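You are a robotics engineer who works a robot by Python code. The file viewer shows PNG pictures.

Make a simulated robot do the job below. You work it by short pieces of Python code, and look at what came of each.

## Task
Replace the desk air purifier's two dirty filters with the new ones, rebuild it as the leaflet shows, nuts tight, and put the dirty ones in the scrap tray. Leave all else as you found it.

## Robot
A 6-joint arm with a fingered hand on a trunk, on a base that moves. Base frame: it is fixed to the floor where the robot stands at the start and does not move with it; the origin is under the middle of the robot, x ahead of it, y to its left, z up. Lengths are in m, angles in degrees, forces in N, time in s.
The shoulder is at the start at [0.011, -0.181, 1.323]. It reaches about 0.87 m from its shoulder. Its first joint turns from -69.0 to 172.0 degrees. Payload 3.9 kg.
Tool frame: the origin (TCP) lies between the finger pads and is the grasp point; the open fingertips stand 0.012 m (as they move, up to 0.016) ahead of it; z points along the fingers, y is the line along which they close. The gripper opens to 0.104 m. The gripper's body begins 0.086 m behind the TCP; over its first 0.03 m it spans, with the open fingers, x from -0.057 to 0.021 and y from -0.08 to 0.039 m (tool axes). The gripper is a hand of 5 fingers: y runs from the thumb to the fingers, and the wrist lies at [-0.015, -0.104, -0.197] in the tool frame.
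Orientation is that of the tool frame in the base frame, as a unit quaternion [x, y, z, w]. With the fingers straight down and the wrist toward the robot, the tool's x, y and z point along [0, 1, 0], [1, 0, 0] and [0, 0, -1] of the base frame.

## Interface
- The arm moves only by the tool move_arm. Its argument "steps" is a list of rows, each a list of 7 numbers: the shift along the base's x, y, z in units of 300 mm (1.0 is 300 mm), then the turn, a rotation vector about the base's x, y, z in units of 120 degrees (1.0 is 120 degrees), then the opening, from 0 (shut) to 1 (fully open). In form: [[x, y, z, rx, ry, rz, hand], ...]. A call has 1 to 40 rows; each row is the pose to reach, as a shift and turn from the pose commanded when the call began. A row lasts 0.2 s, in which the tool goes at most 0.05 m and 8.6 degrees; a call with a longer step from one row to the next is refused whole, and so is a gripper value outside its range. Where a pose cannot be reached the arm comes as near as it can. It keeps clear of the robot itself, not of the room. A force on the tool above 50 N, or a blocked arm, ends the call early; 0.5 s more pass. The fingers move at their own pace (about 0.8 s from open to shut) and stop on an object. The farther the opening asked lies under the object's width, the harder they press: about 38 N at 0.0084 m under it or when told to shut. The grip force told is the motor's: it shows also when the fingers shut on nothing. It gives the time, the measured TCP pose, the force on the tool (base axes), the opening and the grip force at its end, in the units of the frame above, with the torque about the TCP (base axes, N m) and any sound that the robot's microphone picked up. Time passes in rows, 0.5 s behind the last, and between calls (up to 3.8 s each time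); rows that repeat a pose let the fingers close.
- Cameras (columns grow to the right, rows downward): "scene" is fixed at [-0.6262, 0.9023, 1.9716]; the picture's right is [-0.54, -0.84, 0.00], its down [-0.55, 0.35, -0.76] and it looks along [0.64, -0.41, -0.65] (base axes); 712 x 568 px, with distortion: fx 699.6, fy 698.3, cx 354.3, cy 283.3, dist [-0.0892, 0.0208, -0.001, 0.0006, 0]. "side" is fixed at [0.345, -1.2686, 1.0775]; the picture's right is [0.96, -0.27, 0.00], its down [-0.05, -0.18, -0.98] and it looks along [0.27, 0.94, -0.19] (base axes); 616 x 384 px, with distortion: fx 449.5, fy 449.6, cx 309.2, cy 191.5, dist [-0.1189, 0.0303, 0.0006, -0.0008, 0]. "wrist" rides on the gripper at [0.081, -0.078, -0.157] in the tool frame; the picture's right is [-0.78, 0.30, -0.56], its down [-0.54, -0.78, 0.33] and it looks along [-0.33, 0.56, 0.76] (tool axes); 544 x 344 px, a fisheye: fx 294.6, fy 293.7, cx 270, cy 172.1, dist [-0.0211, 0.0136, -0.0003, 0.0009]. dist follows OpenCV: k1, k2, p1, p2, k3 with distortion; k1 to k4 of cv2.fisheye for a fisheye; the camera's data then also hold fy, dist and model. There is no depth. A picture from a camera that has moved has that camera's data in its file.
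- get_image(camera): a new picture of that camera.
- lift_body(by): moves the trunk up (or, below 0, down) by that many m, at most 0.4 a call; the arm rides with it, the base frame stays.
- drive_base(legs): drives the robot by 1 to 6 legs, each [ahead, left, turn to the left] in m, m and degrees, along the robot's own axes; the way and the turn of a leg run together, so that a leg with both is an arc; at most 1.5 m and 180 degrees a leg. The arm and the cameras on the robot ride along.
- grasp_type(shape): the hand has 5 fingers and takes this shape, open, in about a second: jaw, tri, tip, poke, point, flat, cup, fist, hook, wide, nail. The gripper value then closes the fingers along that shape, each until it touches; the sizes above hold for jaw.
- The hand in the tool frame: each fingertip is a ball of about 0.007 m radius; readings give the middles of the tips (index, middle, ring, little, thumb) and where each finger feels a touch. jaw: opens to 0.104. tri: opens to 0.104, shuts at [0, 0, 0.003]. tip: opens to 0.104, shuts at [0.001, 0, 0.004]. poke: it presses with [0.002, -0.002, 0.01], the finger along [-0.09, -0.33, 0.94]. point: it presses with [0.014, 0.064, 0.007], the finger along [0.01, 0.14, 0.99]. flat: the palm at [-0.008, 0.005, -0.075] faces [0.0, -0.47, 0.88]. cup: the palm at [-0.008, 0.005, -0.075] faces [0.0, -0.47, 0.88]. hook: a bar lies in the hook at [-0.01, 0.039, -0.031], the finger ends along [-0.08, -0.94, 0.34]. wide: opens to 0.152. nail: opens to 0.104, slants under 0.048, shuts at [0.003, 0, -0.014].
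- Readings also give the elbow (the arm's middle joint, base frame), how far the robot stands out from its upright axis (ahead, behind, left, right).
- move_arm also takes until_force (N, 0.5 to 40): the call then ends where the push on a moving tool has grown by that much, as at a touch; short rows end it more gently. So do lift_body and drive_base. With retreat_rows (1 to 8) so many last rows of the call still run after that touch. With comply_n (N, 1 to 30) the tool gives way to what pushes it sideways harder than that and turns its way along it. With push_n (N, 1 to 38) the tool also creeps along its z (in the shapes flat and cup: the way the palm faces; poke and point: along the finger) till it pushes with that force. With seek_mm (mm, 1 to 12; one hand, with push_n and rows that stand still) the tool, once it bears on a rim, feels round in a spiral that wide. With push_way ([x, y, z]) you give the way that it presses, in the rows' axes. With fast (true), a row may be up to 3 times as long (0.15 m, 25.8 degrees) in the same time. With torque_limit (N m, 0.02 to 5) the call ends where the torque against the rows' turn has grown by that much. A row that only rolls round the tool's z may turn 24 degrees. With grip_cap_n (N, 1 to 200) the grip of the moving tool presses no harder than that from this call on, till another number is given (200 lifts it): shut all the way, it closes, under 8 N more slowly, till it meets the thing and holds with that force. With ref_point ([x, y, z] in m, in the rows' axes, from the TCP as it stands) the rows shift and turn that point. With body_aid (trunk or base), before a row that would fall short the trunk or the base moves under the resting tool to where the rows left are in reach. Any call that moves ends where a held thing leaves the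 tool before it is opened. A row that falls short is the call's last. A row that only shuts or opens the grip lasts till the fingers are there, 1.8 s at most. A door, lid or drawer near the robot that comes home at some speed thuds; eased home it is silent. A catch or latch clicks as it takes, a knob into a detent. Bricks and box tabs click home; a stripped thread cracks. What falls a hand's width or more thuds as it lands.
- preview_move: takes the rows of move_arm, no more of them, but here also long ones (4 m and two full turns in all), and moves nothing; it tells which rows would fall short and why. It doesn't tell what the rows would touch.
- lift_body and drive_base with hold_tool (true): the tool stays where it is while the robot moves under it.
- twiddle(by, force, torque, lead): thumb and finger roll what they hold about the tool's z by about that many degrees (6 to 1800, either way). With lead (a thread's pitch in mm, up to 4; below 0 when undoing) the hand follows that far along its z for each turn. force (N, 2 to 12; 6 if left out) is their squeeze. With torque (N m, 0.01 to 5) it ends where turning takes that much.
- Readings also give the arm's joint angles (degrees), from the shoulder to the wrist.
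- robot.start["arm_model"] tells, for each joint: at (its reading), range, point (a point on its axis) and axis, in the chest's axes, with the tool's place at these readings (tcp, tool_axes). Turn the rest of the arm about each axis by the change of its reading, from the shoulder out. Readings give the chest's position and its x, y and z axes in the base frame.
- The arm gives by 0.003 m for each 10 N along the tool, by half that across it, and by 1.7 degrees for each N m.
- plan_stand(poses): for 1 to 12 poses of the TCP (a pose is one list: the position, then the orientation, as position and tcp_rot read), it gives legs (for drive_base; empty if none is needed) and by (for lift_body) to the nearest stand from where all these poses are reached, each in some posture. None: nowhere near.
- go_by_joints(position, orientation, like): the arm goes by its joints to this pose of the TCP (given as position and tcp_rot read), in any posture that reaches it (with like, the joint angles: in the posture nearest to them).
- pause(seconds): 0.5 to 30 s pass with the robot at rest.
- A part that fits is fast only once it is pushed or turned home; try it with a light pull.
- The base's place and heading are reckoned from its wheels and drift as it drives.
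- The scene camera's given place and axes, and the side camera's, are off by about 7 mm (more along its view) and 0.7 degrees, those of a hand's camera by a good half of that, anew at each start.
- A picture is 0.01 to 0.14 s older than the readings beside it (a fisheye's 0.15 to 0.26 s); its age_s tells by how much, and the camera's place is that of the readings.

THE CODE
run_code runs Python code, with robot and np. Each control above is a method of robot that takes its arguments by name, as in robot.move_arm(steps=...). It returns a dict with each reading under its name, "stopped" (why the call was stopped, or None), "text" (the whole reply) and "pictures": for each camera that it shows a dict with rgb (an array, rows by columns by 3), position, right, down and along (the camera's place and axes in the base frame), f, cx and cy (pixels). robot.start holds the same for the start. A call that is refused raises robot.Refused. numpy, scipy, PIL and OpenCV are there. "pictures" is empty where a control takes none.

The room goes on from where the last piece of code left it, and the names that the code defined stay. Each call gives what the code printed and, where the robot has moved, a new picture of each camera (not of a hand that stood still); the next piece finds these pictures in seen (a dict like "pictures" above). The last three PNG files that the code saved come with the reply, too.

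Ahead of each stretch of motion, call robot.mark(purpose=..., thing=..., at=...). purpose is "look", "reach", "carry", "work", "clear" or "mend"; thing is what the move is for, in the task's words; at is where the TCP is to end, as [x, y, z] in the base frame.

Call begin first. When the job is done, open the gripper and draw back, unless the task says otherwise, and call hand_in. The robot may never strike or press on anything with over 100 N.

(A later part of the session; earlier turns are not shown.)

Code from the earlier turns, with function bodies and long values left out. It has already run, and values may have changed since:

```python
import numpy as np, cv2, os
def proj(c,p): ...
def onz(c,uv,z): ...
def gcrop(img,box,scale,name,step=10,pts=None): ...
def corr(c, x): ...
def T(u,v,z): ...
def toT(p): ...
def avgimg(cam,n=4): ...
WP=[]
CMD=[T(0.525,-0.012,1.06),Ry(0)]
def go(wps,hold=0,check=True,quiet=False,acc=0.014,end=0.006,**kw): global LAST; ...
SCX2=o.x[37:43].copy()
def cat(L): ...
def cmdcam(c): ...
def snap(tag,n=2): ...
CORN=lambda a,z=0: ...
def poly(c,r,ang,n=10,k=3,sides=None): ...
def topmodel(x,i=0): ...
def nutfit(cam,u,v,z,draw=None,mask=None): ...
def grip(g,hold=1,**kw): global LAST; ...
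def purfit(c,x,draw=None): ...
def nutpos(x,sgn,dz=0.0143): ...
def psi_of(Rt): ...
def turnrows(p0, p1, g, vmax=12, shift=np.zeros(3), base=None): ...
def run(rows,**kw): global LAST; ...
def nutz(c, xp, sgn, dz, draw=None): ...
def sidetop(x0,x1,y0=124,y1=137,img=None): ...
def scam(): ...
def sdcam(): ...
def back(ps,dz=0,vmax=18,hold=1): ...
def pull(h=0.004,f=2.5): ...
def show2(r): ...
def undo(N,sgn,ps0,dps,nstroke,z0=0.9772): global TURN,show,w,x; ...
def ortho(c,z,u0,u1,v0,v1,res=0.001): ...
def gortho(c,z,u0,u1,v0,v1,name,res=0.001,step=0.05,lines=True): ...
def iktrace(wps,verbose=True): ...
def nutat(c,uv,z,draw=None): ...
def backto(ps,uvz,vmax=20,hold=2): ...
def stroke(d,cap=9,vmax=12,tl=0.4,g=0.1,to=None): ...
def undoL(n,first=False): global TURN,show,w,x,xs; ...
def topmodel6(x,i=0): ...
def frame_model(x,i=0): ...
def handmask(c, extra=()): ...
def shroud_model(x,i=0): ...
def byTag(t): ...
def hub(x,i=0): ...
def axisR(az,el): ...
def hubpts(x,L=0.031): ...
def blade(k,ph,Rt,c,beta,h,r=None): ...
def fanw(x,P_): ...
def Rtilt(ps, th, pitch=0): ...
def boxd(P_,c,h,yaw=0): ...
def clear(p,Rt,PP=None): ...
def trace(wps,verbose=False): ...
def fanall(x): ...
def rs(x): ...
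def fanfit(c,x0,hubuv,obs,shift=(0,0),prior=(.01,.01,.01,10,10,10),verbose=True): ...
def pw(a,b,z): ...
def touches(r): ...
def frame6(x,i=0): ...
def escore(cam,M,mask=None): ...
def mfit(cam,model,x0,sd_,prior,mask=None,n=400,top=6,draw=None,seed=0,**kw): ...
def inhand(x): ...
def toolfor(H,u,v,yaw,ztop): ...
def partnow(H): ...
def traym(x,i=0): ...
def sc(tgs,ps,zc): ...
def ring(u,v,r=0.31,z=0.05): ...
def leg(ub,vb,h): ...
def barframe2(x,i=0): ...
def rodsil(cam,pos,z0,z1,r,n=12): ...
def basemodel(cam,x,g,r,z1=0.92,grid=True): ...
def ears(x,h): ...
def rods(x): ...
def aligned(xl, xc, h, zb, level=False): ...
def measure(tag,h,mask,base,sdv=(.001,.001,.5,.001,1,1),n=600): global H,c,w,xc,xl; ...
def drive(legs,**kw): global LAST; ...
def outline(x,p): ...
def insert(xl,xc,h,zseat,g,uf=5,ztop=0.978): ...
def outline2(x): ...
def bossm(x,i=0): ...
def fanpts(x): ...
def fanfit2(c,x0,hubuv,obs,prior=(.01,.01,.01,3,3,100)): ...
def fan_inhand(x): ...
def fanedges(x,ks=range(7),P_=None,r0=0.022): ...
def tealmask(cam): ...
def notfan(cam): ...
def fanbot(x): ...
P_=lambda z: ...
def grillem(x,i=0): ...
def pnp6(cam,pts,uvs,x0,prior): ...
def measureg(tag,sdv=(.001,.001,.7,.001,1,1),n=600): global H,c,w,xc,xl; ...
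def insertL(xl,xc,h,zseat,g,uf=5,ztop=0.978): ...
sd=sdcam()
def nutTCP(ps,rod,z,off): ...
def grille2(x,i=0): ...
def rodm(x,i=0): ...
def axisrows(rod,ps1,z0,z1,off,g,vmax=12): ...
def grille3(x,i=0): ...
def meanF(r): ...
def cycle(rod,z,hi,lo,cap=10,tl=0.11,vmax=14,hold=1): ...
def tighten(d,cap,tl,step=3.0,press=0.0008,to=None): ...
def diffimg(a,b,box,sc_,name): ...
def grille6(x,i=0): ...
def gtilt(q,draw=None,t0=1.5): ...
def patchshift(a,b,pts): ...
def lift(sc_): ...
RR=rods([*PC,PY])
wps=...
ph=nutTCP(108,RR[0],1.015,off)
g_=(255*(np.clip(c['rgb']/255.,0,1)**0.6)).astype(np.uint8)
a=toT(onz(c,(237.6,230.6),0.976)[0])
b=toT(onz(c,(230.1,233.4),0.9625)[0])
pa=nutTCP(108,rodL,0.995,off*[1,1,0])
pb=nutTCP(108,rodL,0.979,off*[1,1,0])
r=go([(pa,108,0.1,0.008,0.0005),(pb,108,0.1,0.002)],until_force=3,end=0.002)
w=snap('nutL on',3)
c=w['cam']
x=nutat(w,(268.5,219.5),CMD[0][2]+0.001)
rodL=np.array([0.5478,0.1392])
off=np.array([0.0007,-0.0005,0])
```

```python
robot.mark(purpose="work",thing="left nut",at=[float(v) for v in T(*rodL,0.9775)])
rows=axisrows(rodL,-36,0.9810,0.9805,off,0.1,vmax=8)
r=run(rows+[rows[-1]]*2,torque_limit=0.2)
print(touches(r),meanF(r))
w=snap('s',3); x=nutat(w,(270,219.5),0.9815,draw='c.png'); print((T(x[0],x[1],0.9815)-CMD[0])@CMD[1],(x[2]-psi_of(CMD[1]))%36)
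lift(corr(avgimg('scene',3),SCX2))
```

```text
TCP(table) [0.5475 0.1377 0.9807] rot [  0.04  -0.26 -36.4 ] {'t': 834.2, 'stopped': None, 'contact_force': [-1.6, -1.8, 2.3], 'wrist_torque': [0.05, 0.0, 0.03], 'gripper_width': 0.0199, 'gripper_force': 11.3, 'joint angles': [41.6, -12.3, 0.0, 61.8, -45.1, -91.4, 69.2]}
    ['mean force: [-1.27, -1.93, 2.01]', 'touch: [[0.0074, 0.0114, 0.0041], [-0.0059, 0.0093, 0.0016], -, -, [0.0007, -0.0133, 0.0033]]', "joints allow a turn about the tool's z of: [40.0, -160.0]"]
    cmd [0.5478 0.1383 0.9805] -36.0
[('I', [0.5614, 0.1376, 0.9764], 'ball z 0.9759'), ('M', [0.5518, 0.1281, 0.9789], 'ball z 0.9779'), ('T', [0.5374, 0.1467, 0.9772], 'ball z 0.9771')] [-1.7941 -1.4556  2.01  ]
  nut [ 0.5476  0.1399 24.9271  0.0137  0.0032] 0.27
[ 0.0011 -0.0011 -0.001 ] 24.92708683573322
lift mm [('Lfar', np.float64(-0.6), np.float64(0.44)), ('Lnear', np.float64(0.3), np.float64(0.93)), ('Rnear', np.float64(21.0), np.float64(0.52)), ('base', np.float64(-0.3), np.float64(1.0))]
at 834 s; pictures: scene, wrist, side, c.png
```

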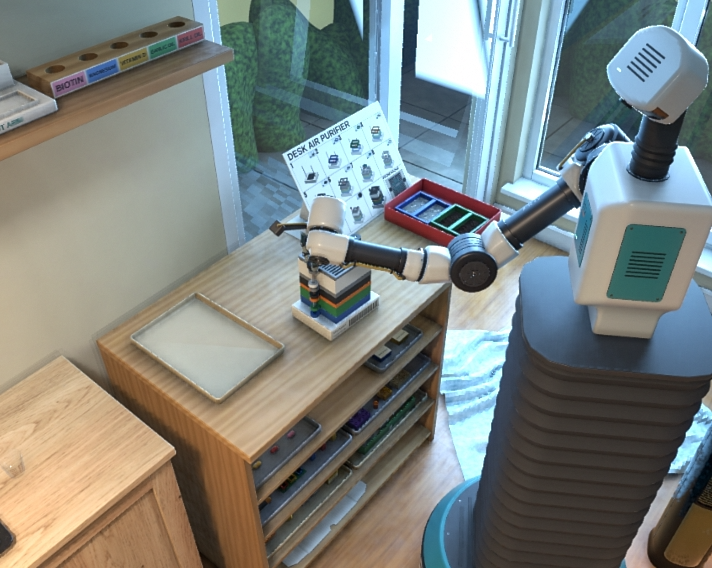

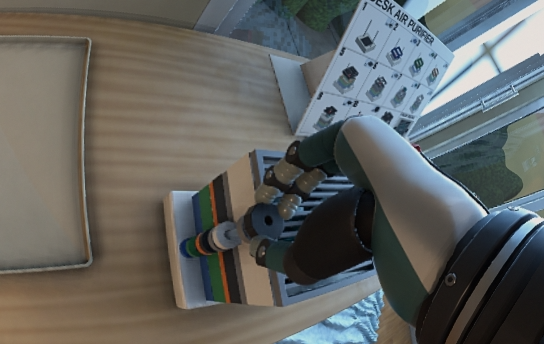

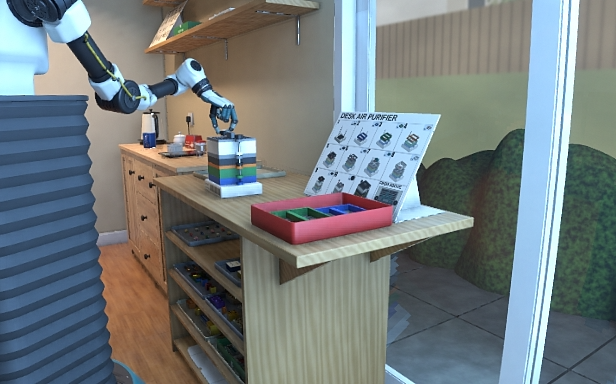

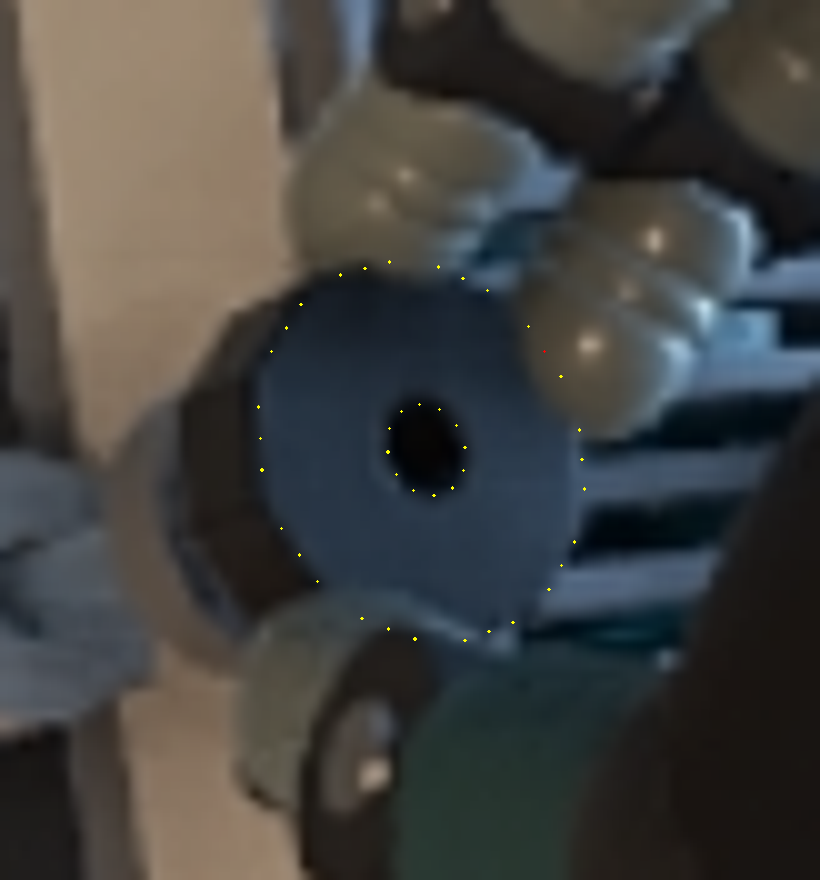

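```python
rodL=np.array([0.5476,0.1392]); zN=0.9809; nL_=1
for k in range(3):
    r=cycle(rodL,zN,108,-36); zN-=0.0004; nL_+=1
    if r['stopped'] or abs(r['wrist_torque'][2])>0.09 or np.linalg.norm(meanF(r))>3.8: break
print(nL_,zN)
```

```text
TCP(table) [0.5472 0.1381 0.9815] rot [  0.34  -0.24 107.68] {'t': 837.7, 'stopped': None, 'contact_force': [0.0, -0.4, -1.1], 'wrist_torque': [0.03, 0.02, 0.0], 'gripper_width': 0.0426, 'gripper_force': 0.0, 'joint angles': [51.3, 10.0, 0.0, 58.0, 44.1, -100.2, -71.6]}
    ["joints allow a turn about the tool's z of: [190.0, -20.0]"]
    cmd [0.5476 0.1392 0.9809] 108.0
TCP(table) [0.547  0.1382 0.9816] rot [ -0.03  -0.16 -36.15] {'t': 841.8, 'stopped': None, 'contact_force': [1.3, -3.4, 0.3], 'wrist_torque': [-0.02, -0.01, 0.01], 'gripper_width': 0.0191, 'gripper_force': 8.6, 'joint angles': [41.7, -12.5, 0.0, 61.6, -45.3, -91.4, 69.1]}
    ['touch: [[0.0085, 0.0123, 0.0035], [-0.0061, 0.0111, 0.0041], -, -, [0.0013, -0.0125, 0.0033]]', "joints allow a turn about the tool's z of: [40.0, -160.0]"]
    cmd [0.5476 0.1392 0.9805] -36.0
  nut [ 0.5479  0.14   33.8438  0.0136  0.0034] 0.28
   off [ 0.0008 -0.0002 -0.001 ] F [ 0.2 -3.6  0.3]
TCP(table) [0.5469 0.1388 0.9802] rot [  0.13  -0.4  107.57] {'t': 844.9, 'stopped': None, 'contact_force': [-0.4, -0.3, 0.1], 'wrist_torque': [-0.01, 0.05, 0.01], 'gripper_width': 0.0424, 'gripper_force': 0.0, 'joint angles': [51.0, 10.0, 0.0, 58.5, 44.0, -100.1, -71.5]}
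    ["joints allow a turn about the tool's z of: [190.0, -20.0]"]
    cmd [0.5476 0.1392 0.9805] 108.0
TCP(table) [0.547  0.1389 0.9799] rot [ -0.31  -0.37 -36.24] {'t': 848.7, 'stopped': None, 'contact_force': [0.5, 3.5, 0.5], 'wrist_torque': [0.03, -0.02, 0.03], 'gripper_width': 0.0199, 'gripper_force': 10.3, 'joint angles': [41.6, -12.5, 0.0, 61.7, -45.4, -91.4, 69.2]}
    ['touch: [[0.0056, 0.0136, 0.004], [-0.0056, 0.0131, 0.0042], -, -, [0.0012, -0.0126, 0.0024]]', "joints allow a turn about the tool's z of: [40.0, -160.0]"]
    cmd [0.5476 0.1392 0.9801] -36.0
  nut [ 0.5474  0.1391 25.2524  0.0138  0.0034] 0.32
   off [-0.0002 -0.0001 -0.001 ] F [1.5 3.2 0.5]
TCP(table) [0.5468 0.1385 0.9797] rot [  0.24  -0.32 107.93] {'t': 852.0, 'stopped': None, 'contact_force': [0.0, 0.4, -0.2], 'wrist_torque': [0.01, -0.02, 0.02], 'gripper_width': 0.043, 'gripper_force': 0.0, 'joint angles': [51.3, 9.9, 0.0, 57.8, 43.9, -100.2, -71.9]}
    ["joints allow a turn about the tool's z of: [190.0, -20.0]"]
    cmd [0.5476 0.1392 0.9801] 108.0
TCP(table) [0.5479 0.139  0.9793] rot [ -0.05  -0.33 -36.56] {'t': 855.8, 'stopped': None, 'contact_force': [-0.4, 3.6, -0.2], 'wrist_torque': [0.0, -0.03, 0.0], 'gripper_width': 0.0187, 'gripper_force': 9.8, 'joint angles': [41.5, -12.5, 0.0, 61.8, -45.3, -91.3, 69.4]}
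    ['touch: [[0.0062, 0.0113, 0.0044], [-0.0063, 0.0119, 0.0041], -, -, [0.0002, -0.0127, 0.003]]', "joints allow a turn about the tool's z of: [40.0, -160.0]"]
    cmd [0.5476 0.1392 0.9797] -36.0
  nut [ 0.5477  0.1386 25.8037  0.0139  0.0034] 0.3
   off [-0.0005  0.0004 -0.001 ] F [ 0.7  3.6 -0.2]
4 0.9797000000000001
at 856 s; pictures: scene, wrist, side
```

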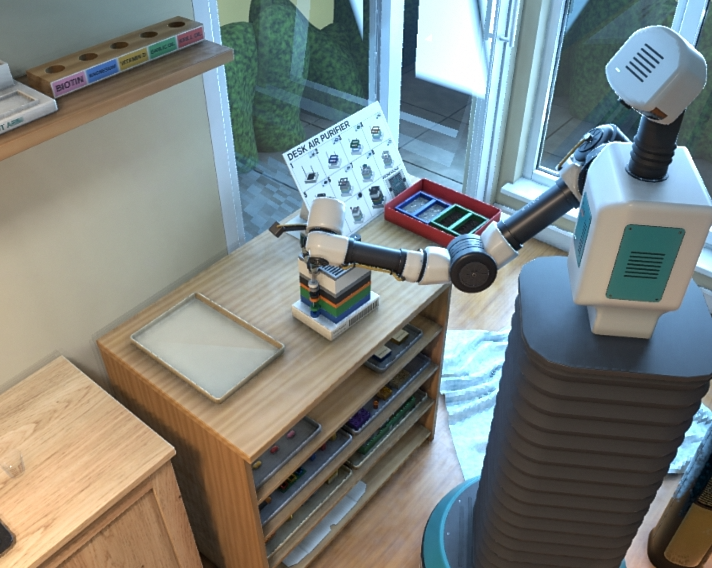

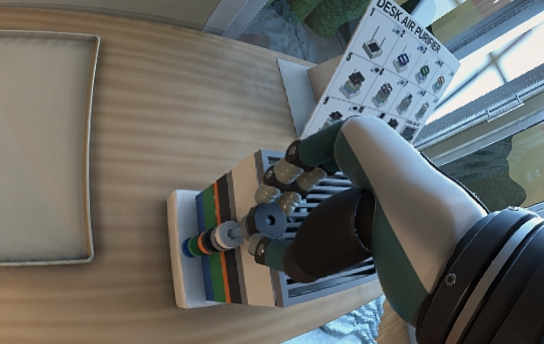

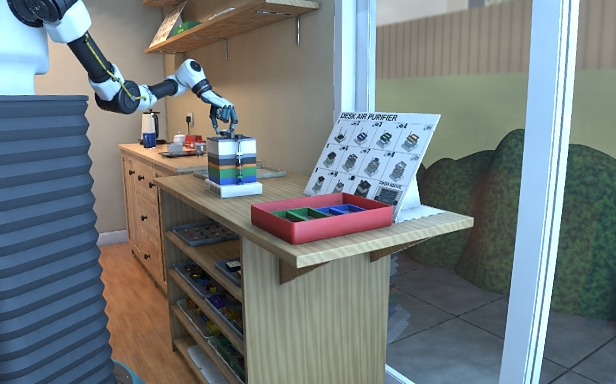

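```python
rodL=np.array([0.5477,0.1394])
for k in range(6):
    r=cycle(rodL,max(zN,0.9777),108,-36); zN-=0.0004; nL_+=1
    if r['stopped'] or abs(r['wrist_torque'][2])>0.09 or np.linalg.norm(meanF(r))>5: break
print(nL_,zN)
gcrop(WP[-1]['cam']['rgb'],(220,180,310,270),10,'a.png',step=10)
sd2=sdcam(); diffimg(sd,sd2,(195,115,275,205),10,'b.png')
```

```text
TCP(table) [0.5479 0.1394 0.9796] rot [ -0.06  -0.37 108.04] {'t': 859.1, 'stopped': None, 'contact_force': [0.5, -0.4, -0.1], 'wrist_torque': [-0.02, -0.03, -0.01], 'gripper_width': 0.0407, 'gripper_force': 0.1, 'joint angles': [51.4, 9.8, 0.0, 57.7, 43.8, -100.2, -72.0]}
    ["joints allow a turn about the tool's z of: [190.0, -20.0]"]
    cmd [0.5477 0.1394 0.9797] 108.0
TCP(table) [0.5477 0.1395 0.9792] rot [  0.07  -0.09 -36.4 ] {'t': 862.7, 'stopped': None, 'contact_force': [-2.1, 3.5, 0.8], 'wrist_torque': [0.02, 0.01, 0.03], 'gripper_width': 0.0204, 'gripper_force': 9.3, 'joint angles': [41.6, -12.4, 0.0, 61.7, -45.0, -91.5, 69.4]}
    ['touch: [[0.0057, 0.0122, 0.0028], [-0.0066, 0.0125, 0.0042], -, -, [-0.0001, -0.0134, 0.0031]]', "joints allow a turn about the tool's z of: [40.0, -160.0]"]
    cmd [0.5477 0.1394 0.9793] -36.0
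  nut [0.5478 0.1389 0.3391 0.0137 0.0035] 0.32
   off [-0.0003  0.0003 -0.001 ] F [-0.9  4.   0.8]
TCP(table) [0.5471 0.1383 0.98  ] rot [  0.02  -0.48 107.78] {'t': 866.5, 'stopped': None, 'contact_force': [-0.3, 0.4, -0.4], 'wrist_torque': [-0.02, -0.01, 0.02], 'gripper_width': 0.0418, 'gripper_force': 0.0, 'joint angles': [51.2, 9.9, 0.0, 57.9, 44.0, -100.1, -72.0]}
    ["joints allow a turn about the tool's z of: [190.0, -20.0]"]
    cmd [0.5477 0.1394 0.9793] 108.0
TCP(table) [0.5473 0.1388 0.9801] rot [ -0.45  -0.18 -36.24] {'t': 870.6, 'stopped': None, 'contact_force': [-0.4, 2.4, 0.2], 'wrist_torque': [0.02, -0.01, 0.01], 'gripper_width': 0.02, 'gripper_force': 9.7, 'joint angles': [41.8, -12.5, 0.0, 61.2, -45.5, -91.5, 69.4]}
    ['touch: [[0.0067, 0.0117, 0.0032], [-0.0071, 0.0127, 0.0037], -, -, [-0.0003, -0.0138, 0.0029]]', "joints allow a turn about the tool's z of: [40.0, -160.0]"]
    cmd [0.5477 0.1394 0.9789] -36.0
  nut [0.5476 0.1393 3.5623 0.0134 0.0035] 0.31
   off [-0.0001 -0.     -0.001 ] F [0.3 2.4 0.2]
TCP(table) [0.5481 0.1404 0.9783] rot [  0.21  -0.51 107.67] {'t': 874.2, 'stopped': None, 'contact_force': [-0.1, -0.4, 0.3], 'wrist_torque': [0.02, -0.01, -0.01], 'gripper_width': 0.0417, 'gripper_force': 0.0, 'joint angles': [51.4, 9.9, 0.0, 57.5, 43.8, -99.9, -72.1]}
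    ["joints allow a turn about the tool's z of: [190.0, -10.0]"]
    cmd [0.5477 0.1394 0.9789] 108.0
TCP(table) [0.5472 0.1396 0.9786] rot [  0.21  -0.28 -36.15] {'t': 878.0, 'stopped': None, 'contact_force': [-3.2, -2.4, 1.3], 'wrist_torque': [0.01, 0.05, 0.03], 'gripper_width': 0.0196, 'gripper_force': 9.4, 'joint angles': [41.5, -12.4, 0.0, 61.5, -45.1, -91.0, 69.4]}
    ['touch: [[0.0067, 0.0114, 0.0036], [-0.0066, 0.011, 0.0028], -, -, [0.0006, -0.0129, 0.0038]]', "joints allow a turn about the tool's z of: [40.0, -160.0]"]
    cmd [0.5477 0.1394 0.9785] -36.0
  nut [0.5478 0.1392 3.5235 0.0138 0.0034] 0.28
   off [-0.0001  0.0002 -0.001 ] F [-3.8 -1.3  1.3]
TCP(table) [0.5471 0.1399 0.9788] rot [  0.13  -0.4  108.04] {'t': 881.3, 'stopped': None, 'contact_force': [-0.5, 0.3, 0.1], 'wrist_torque': [-0.03, -0.04, 0.03], 'gripper_width': 0.0421, 'gripper_force': 0.0, 'joint angles': [51.2, 9.8, 0.0, 57.8, 43.9, -100.0, -72.0]}
    ["joints allow a turn about the tool's z of: [190.0, -20.0]"]
    cmd [0.5477 0.1394 0.9785] 108.0
TCP(table) [0.5467 0.1395 0.9788] rot [  0.14  -0.19 -36.15] {'t': 885.1, 'stopped': None, 'contact_force': [-1.1, 1.2, -0.6], 'wrist_torque': [-0.02, -0.01, 0.02], 'gripper_width': 0.021, 'gripper_force': 9.6, 'joint angles': [41.3, -12.5, 0.0, 62.1, -45.1, -91.2, 69.2]}
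    ['touch: [[0.0081, 0.0127, 0.0037], [-0.0058, 0.012, 0.003], -, -, [0.0008, -0.0119, 0.0034]]', "joints allow a turn about the tool's z of: [40.0, -160.0]"]
    cmd [0.5477 0.1394 0.9781] -36.0
  nut [0.5483 0.1396 7.2145 0.0135 0.0033] 0.31
   off [ 0.0005  0.0004 -0.001 ] F [-0.7  1.5 -0.6]
TCP(table) [0.5473 0.1401 0.9789] rot [  0.16  -0.22 107.78] {'t': 888.5, 'stopped': None, 'contact_force': [0.0, -0.3, 0.1], 'wrist_torque': [0.01, 0.0, -0.03], 'gripper_width': 0.0419, 'gripper_force': 0.1, 'joint angles': [51.4, 9.8, 0.0, 57.5, 43.8, -100.0, -71.9]}
    ["joints allow a turn about the tool's z of: [190.0, -20.0]"]
    cmd [0.5477 0.1394 0.9781] 108.0
TCP(table) [0.5482 0.1394 0.978 ] rot [ -0.09  -0.07 -36.31] {'t': 892.3, 'stopped': None, 'contact_force': [0.1, 0.1, 0.4], 'wrist_torque': [-0.02, 0.04, 0.02], 'gripper_width': 0.0198, 'gripper_force': 9.9, 'joint angles': [41.6, -12.4, 0.0, 61.3, -45.1, -91.3, 69.5]}
    ['touch: [[0.007, 0.012, 0.0036], [-0.0057, 0.0107, 0.0039], -, -, [0.0015, -0.0129, 0.0033]]', "joints allow a turn about the tool's z of: [40.0, -160.0]"]
    cmd [0.5477 0.1394 0.9777] -36.0
  nut [ 0.5472  0.1399 10.4045  0.0136  0.0032] 0.28
   off [ 0.0001 -0.0007 -0.001 ] F [0.1 0.1 0.4]
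TCP(table) [0.548  0.1395 0.9781] rot [  0.13  -0.4  107.68] {'t': 895.7, 'stopped': None, 'contact_force': [0.0, 0.4, -0.2], 'wrist_torque': [0.02, 0.02, -0.03], 'gripper_width': 0.0419, 'gripper_force': 0.1, 'joint angles': [51.1, 9.9, 0.0, 57.8, 43.8, -99.9, -72.0]}
    ["joints allow a turn about the tool's z of: [190.0, -20.0]"]
    cmd [0.5477 0.1394 0.9777] 108.0
TCP(table) [0.5484 0.1399 0.9768] rot [ -0.03  -0.16 -36.24] {'t': 899.6, 'stopped': None, 'contact_force': [-1.6, 2.6, 0.3], 'wrist_torque': [-0.03, 0.04, 0.05], 'gripper_width': 0.0196, 'gripper_force': 9.9, 'joint angles': [41.5, -12.4, 0.0, 61.5, -45.2, -91.0, 69.5]}
    ['touch: [[0.0056, 0.0123, 0.0044], [-0.0061, 0.0128, 0.0051], -, -, [0.001, -0.0122, 0.0033]]', "joints allow a turn about the tool's z of: [40.0, -160.0]"]
    cmd [0.5477 0.1394 0.9773] -36.0
  nut [0.5473 0.1391 9.7527 0.0136 0.0031] 0.32
   off [-0.0005 -0.0001 -0.001 ] F [-0.7  3.   0.3]
10 0.9773000000000004
at 900 s; pictures: scene, wrist, side, a.png, b.png
```

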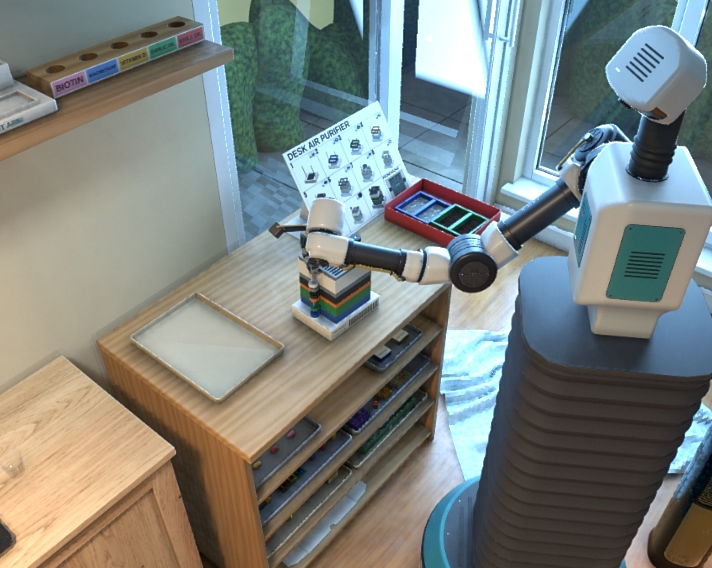

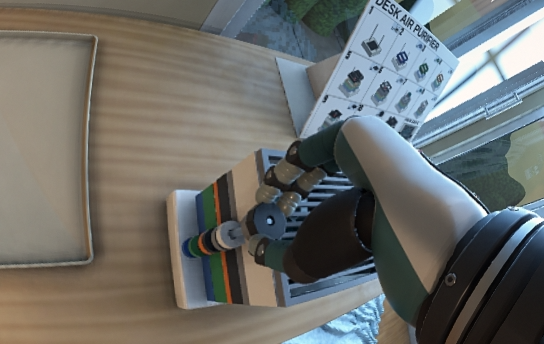

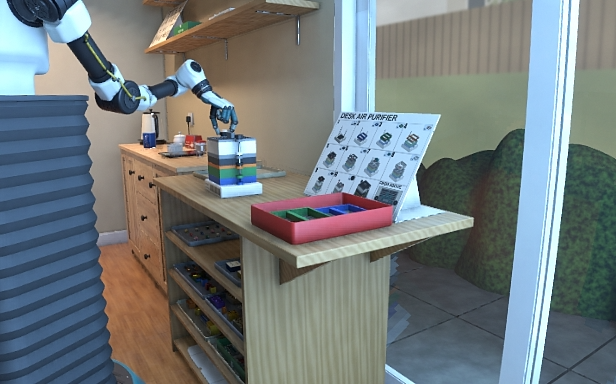

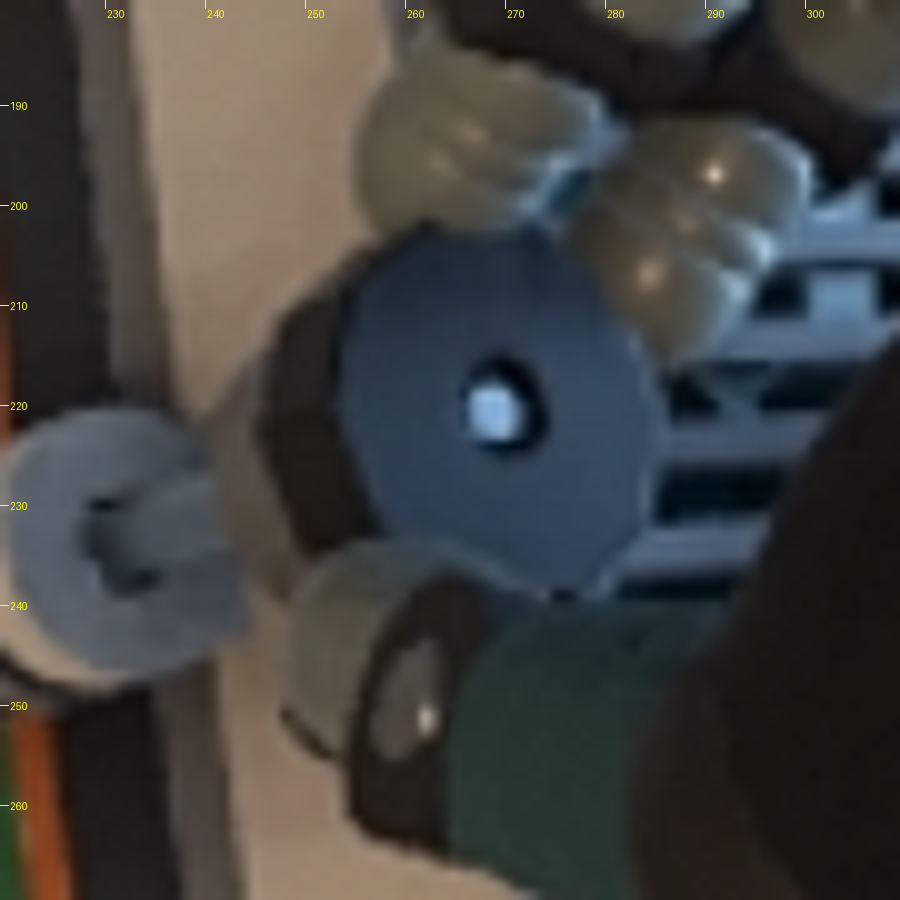

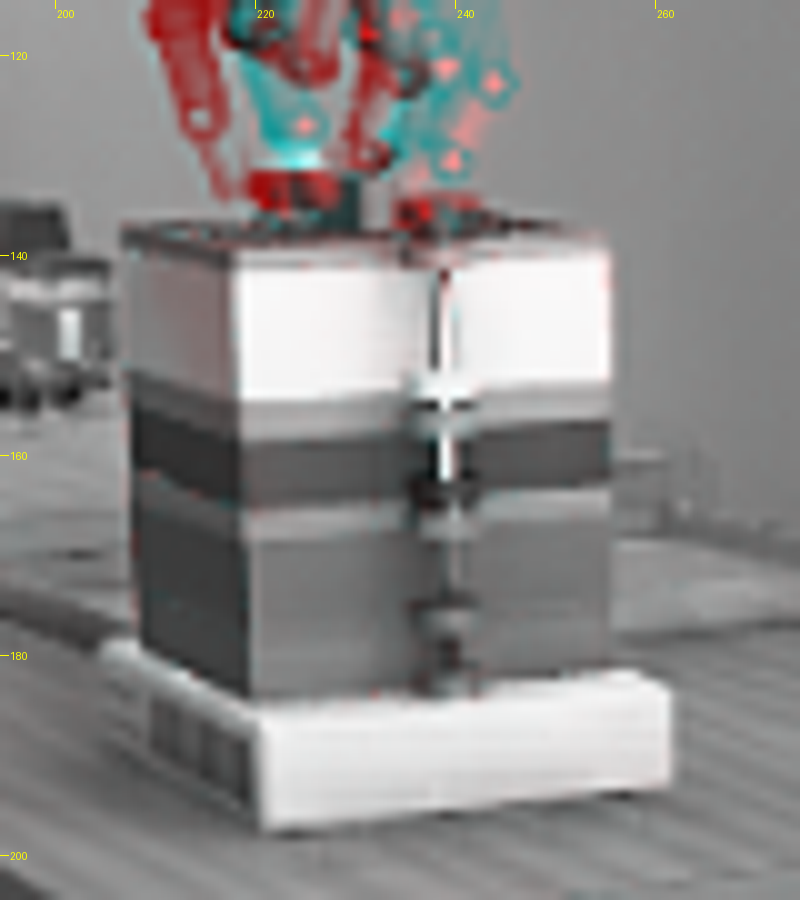

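```python
r=cycle(rodL,0.9774,108,-36,cap=13,tl=0.12,vmax=8,hold=2); nL_+=1
gcrop(WP[-1]['cam']['rgb'],(220,180,310,270),10,'a.png',step=10)
sd2=sdcam(); diffimg(sd,sd2,(195,115,275,205),10,'b.png')
```

```text
TCP(table) [0.5476 0.1395 0.9758] rot [  0.21  -0.51 108.15] {'t': 902.8, 'stopped': None, 'contact_force': [0.3, 0.1, -0.5], 'wrist_torque': [0.02, 0.03, 0.01], 'gripper_width': 0.0421, 'gripper_force': 0.1, 'joint angles': [51.2, 9.8, 0.0, 57.4, 43.9, -99.8, -72.4]}
    ["joints allow a turn about the tool's z of: [190.0, -10.0]"]
    cmd [0.5477 0.1394 0.9774] 108.0
TCP(table) [0.5477 0.1402 0.9771] rot [  0.04  -0.26 -36.4 ] {'t': 908.2, 'stopped': None, 'contact_force': [0.0, 2.6, 0.3], 'wrist_torque': [0.02, 0.01, 0.04], 'gripper_width': 0.0198, 'gripper_force': 13.4, 'joint angles': [41.5, -12.4, 0.0, 61.2, -45.2, -91.0, 69.8]}
    ['mean force: [-0.21, 2.12, 0.18]', 'touch: [[0.0056, 0.0106, 0.0035], [-0.0088, 0.0121, 0.0036], -, -, [-0.0008, -0.0136, 0.0023]]', "joints allow a turn about the tool's z of: [40.0, -160.0]"]
    cmd [0.5477 0.1394 0.977 ] -36.0
  nut [0.5478 0.1384 5.332  0.014  0.0027] 0.36
   off [-0.0007  0.0007 -0.001 ] F [0.4 2.1 0.2]
at 908 s; pictures: scene, wrist, side, a.png, b.png
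```

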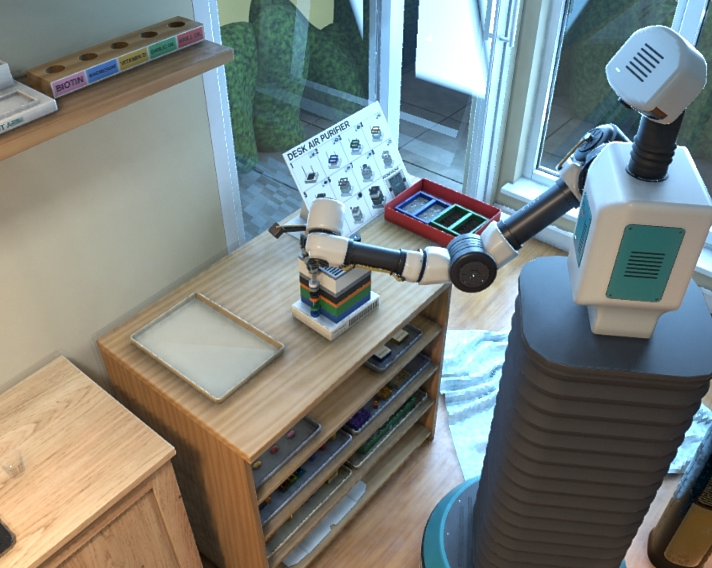

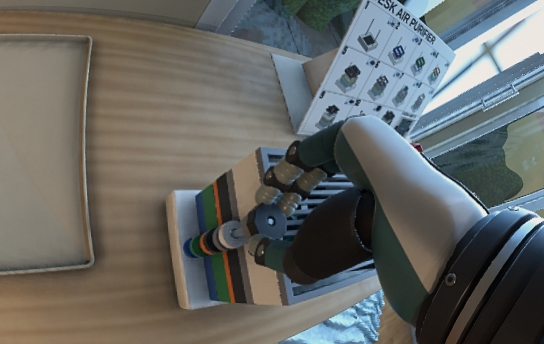

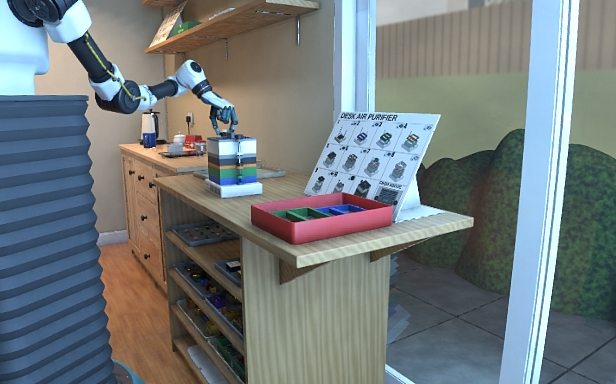

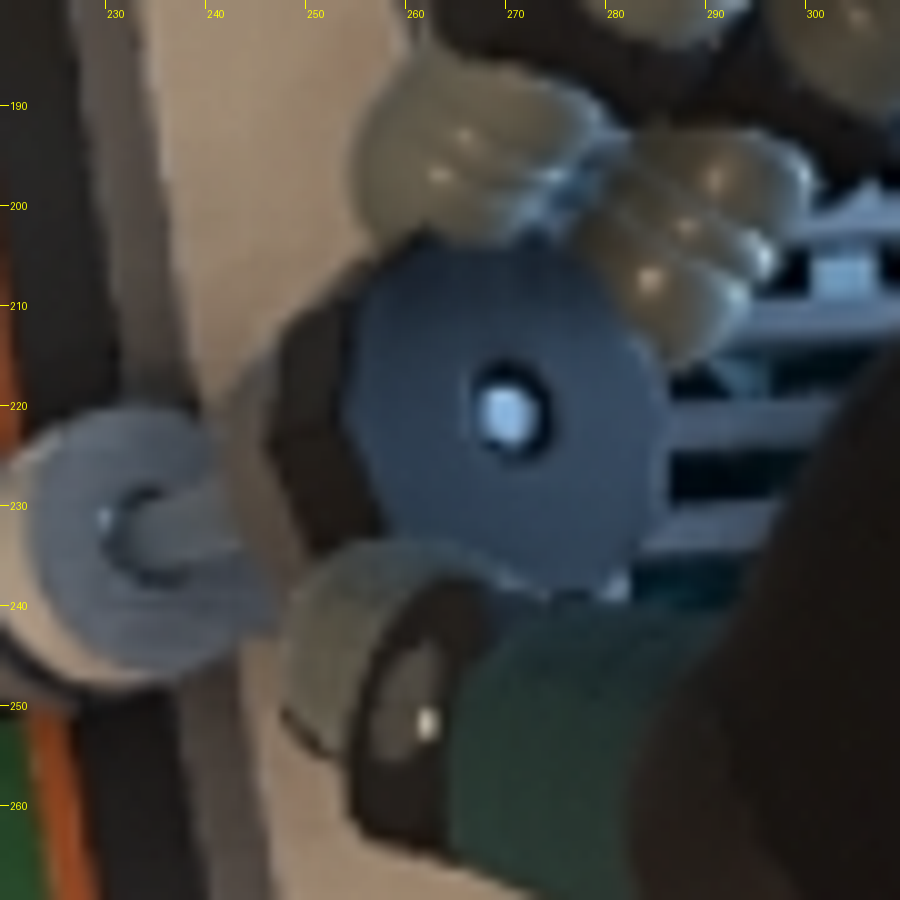

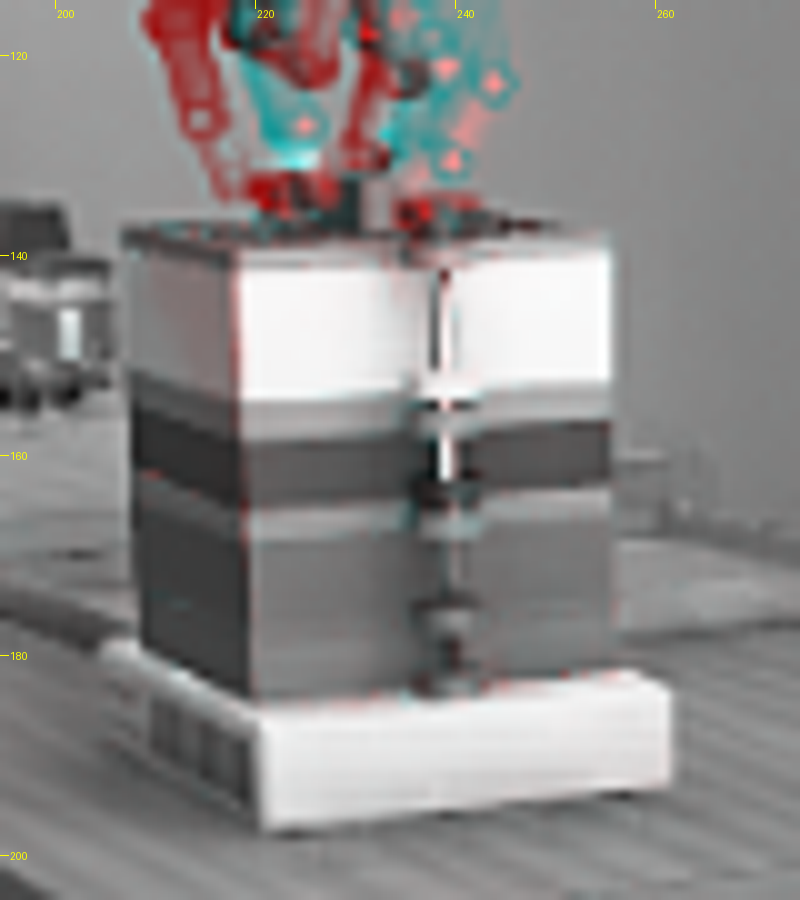

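```python
r=cycle(rodL,0.9773,108,-36,cap=13,tl=0.12,vmax=8,hold=2); nL_+=1
gcrop(WP[-1]['cam']['rgb'],(220,180,310,270),10,'a.png',step=10)
sd2=sdcam(); diffimg(sd,sd2,(195,115,275,205),10,'b.png')
```

```text
TCP(table) [0.5469 0.1397 0.977 ] rot [  0.21  -0.51 107.67] {'t': 911.5, 'stopped': None, 'contact_force': [-0.9, 0.4, 0.4], 'wrist_torque': [-0.01, 0.0, 0.02], 'gripper_width': 0.042, 'gripper_force': 0.0, 'joint angles': [51.1, 9.9, 0.0, 57.9, 44.0, -99.9, -71.9]}
    ["joints allow a turn about the tool's z of: [190.0, -20.0]"]
    cmd [0.5477 0.1394 0.9773] 108.0
TCP(table) [0.5475 0.1393 0.9776] rot [  0.19   0.14 -14.2 ] {'t': 918.1, 'stopped': 'stopped in row 18: the torque grew by the amount asked; the commanded pose is now the measured one', 'contact_force': [-1.1, 0.2, 0.2], 'wrist_torque': [0.01, 0.01, 0.1], 'gripper_width': 0.0187, 'gripper_force': 13.1, 'joint angles': [35.9, -11.0, 0.0, 73.3, -36.7, -83.7, 46.1]}
    ['touch: [[0.0068, 0.0107, 0.0035], [-0.0072, 0.0116, 0.0045], -, -, [0.0, -0.0135, 0.0034]]', "joints allow a turn about the tool's z of: [60.0, -140.0]", 'stopped in row 18: the torque grew by the amount asked; the commanded pose is now the measured one']
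    cmd [0.5478 0.14   0.9771] -14.2
  nut [0.548  0.14   2.162  0.0137 0.0027] 0.35
   off [ 0.0001  0.0002 -0.001 ] F [-1.   0.5  0.2]
at 918 s; pictures: scene, wrist, side, a.png, b.png
```

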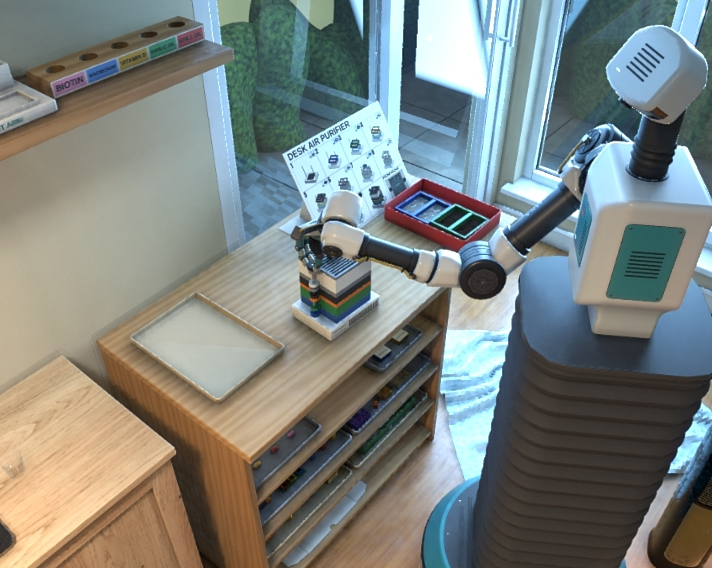

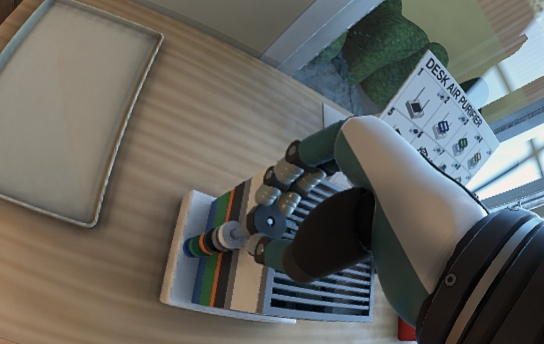

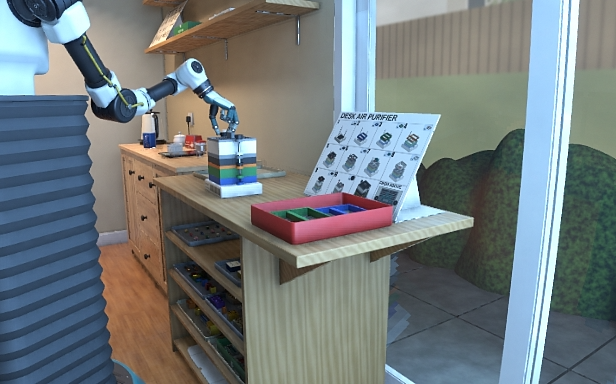

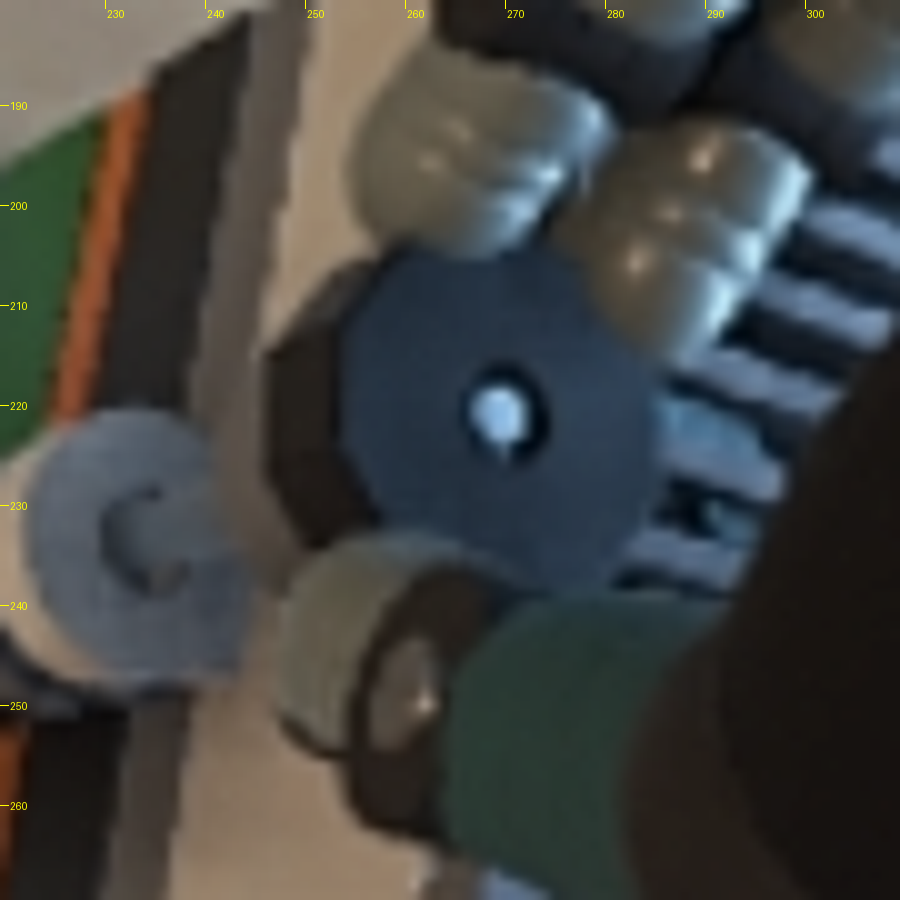

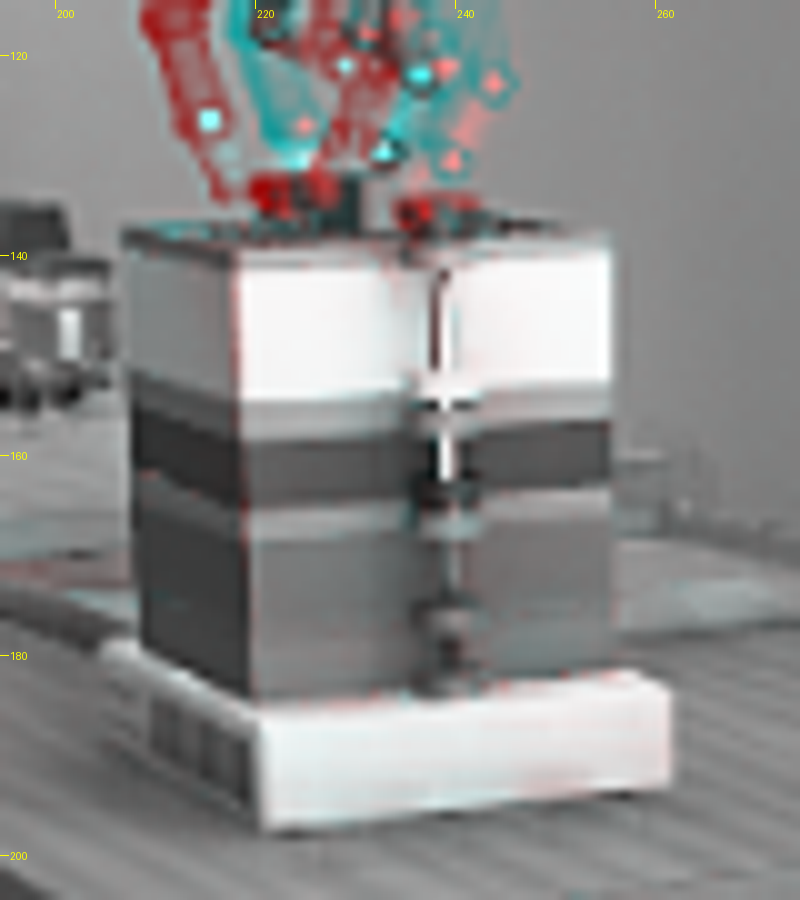

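```python
def tq(n=1):
    return np.mean([robot.get_image(camera='side').get('wrist_torque',[0,0,0])[2] for _ in range(n)])
sA=scam(); sdA=sdcam()
def tighten(d,cap,tl,step=3.0,sh=(0,0,0),hold=2):
    sh=T(*sh)*1.0
    n=int(np.ceil(abs(d)/step))
    rows=[list(sh/0.3)+[0,0,0,0.0]]*2+[list(sh/0.3)+[0,0,d*(k+1)/n/120,0.0] for k in range(n)]
    rows+=[rows[-1]]*hold
    r=run(rows[:40],grip_cap_n=cap,torque_limit=tl)
    w=snap('t',3); x=nutat(w,(270,220),0.9775); print('   rel',round((x[2]-psi_of(CMD[1]))%36,1),'F',meanF(r).round(1),'tips',r['fingertips'][0],r['fingertips'][1],r['fingertips'][4])
    return r
r=tighten(-27,26,0.2,step=3)
gcrop(WP[-1]['cam']['rgb'],(220,180,310,270),10,'a.png',step=10)
sd2=sdcam(); diffimg(sdA,sd2,(195,115,275,205),10,'b.png')
```

```text
TCP(table) [0.5482 0.141  0.9775] rot [  0.     0.   -41.01] {'t': 920.9, 'stopped': None, 'contact_force': [2.7, 2.8, -0.9], 'wrist_torque': [0.02, -0.01, 0.17], 'gripper_width': 0.0164, 'gripper_force': 26.3, 'joint angles': [43.4, -12.4, 0.0, 58.0, -45.5, -93.1, 74.7]}
    ['mean force: [1.59, 3.62, 0.3]', 'touch: [[0.0059, 0.0097, 0.0046], [-0.0082, 0.0116, 0.0038], -, -, [-0.0015, -0.0131, 0.0033]]', "joints allow a turn about the tool's z of: [40.0, -160.0]"]
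    cmd [0.5478 0.14   0.9771] -41.2
  nut [0.5472 0.1384 1.0356 0.0142 0.0029] 0.37
   rel 6.2 F [2.6 3.  0.3] tips [0.0087, 0.0141, 0.0039] [-0.0101, 0.0155, 0.0039] [0.0001, -0.0179, 0.0032]
at 921 s; pictures: scene, wrist, side, a.png, b.png
```

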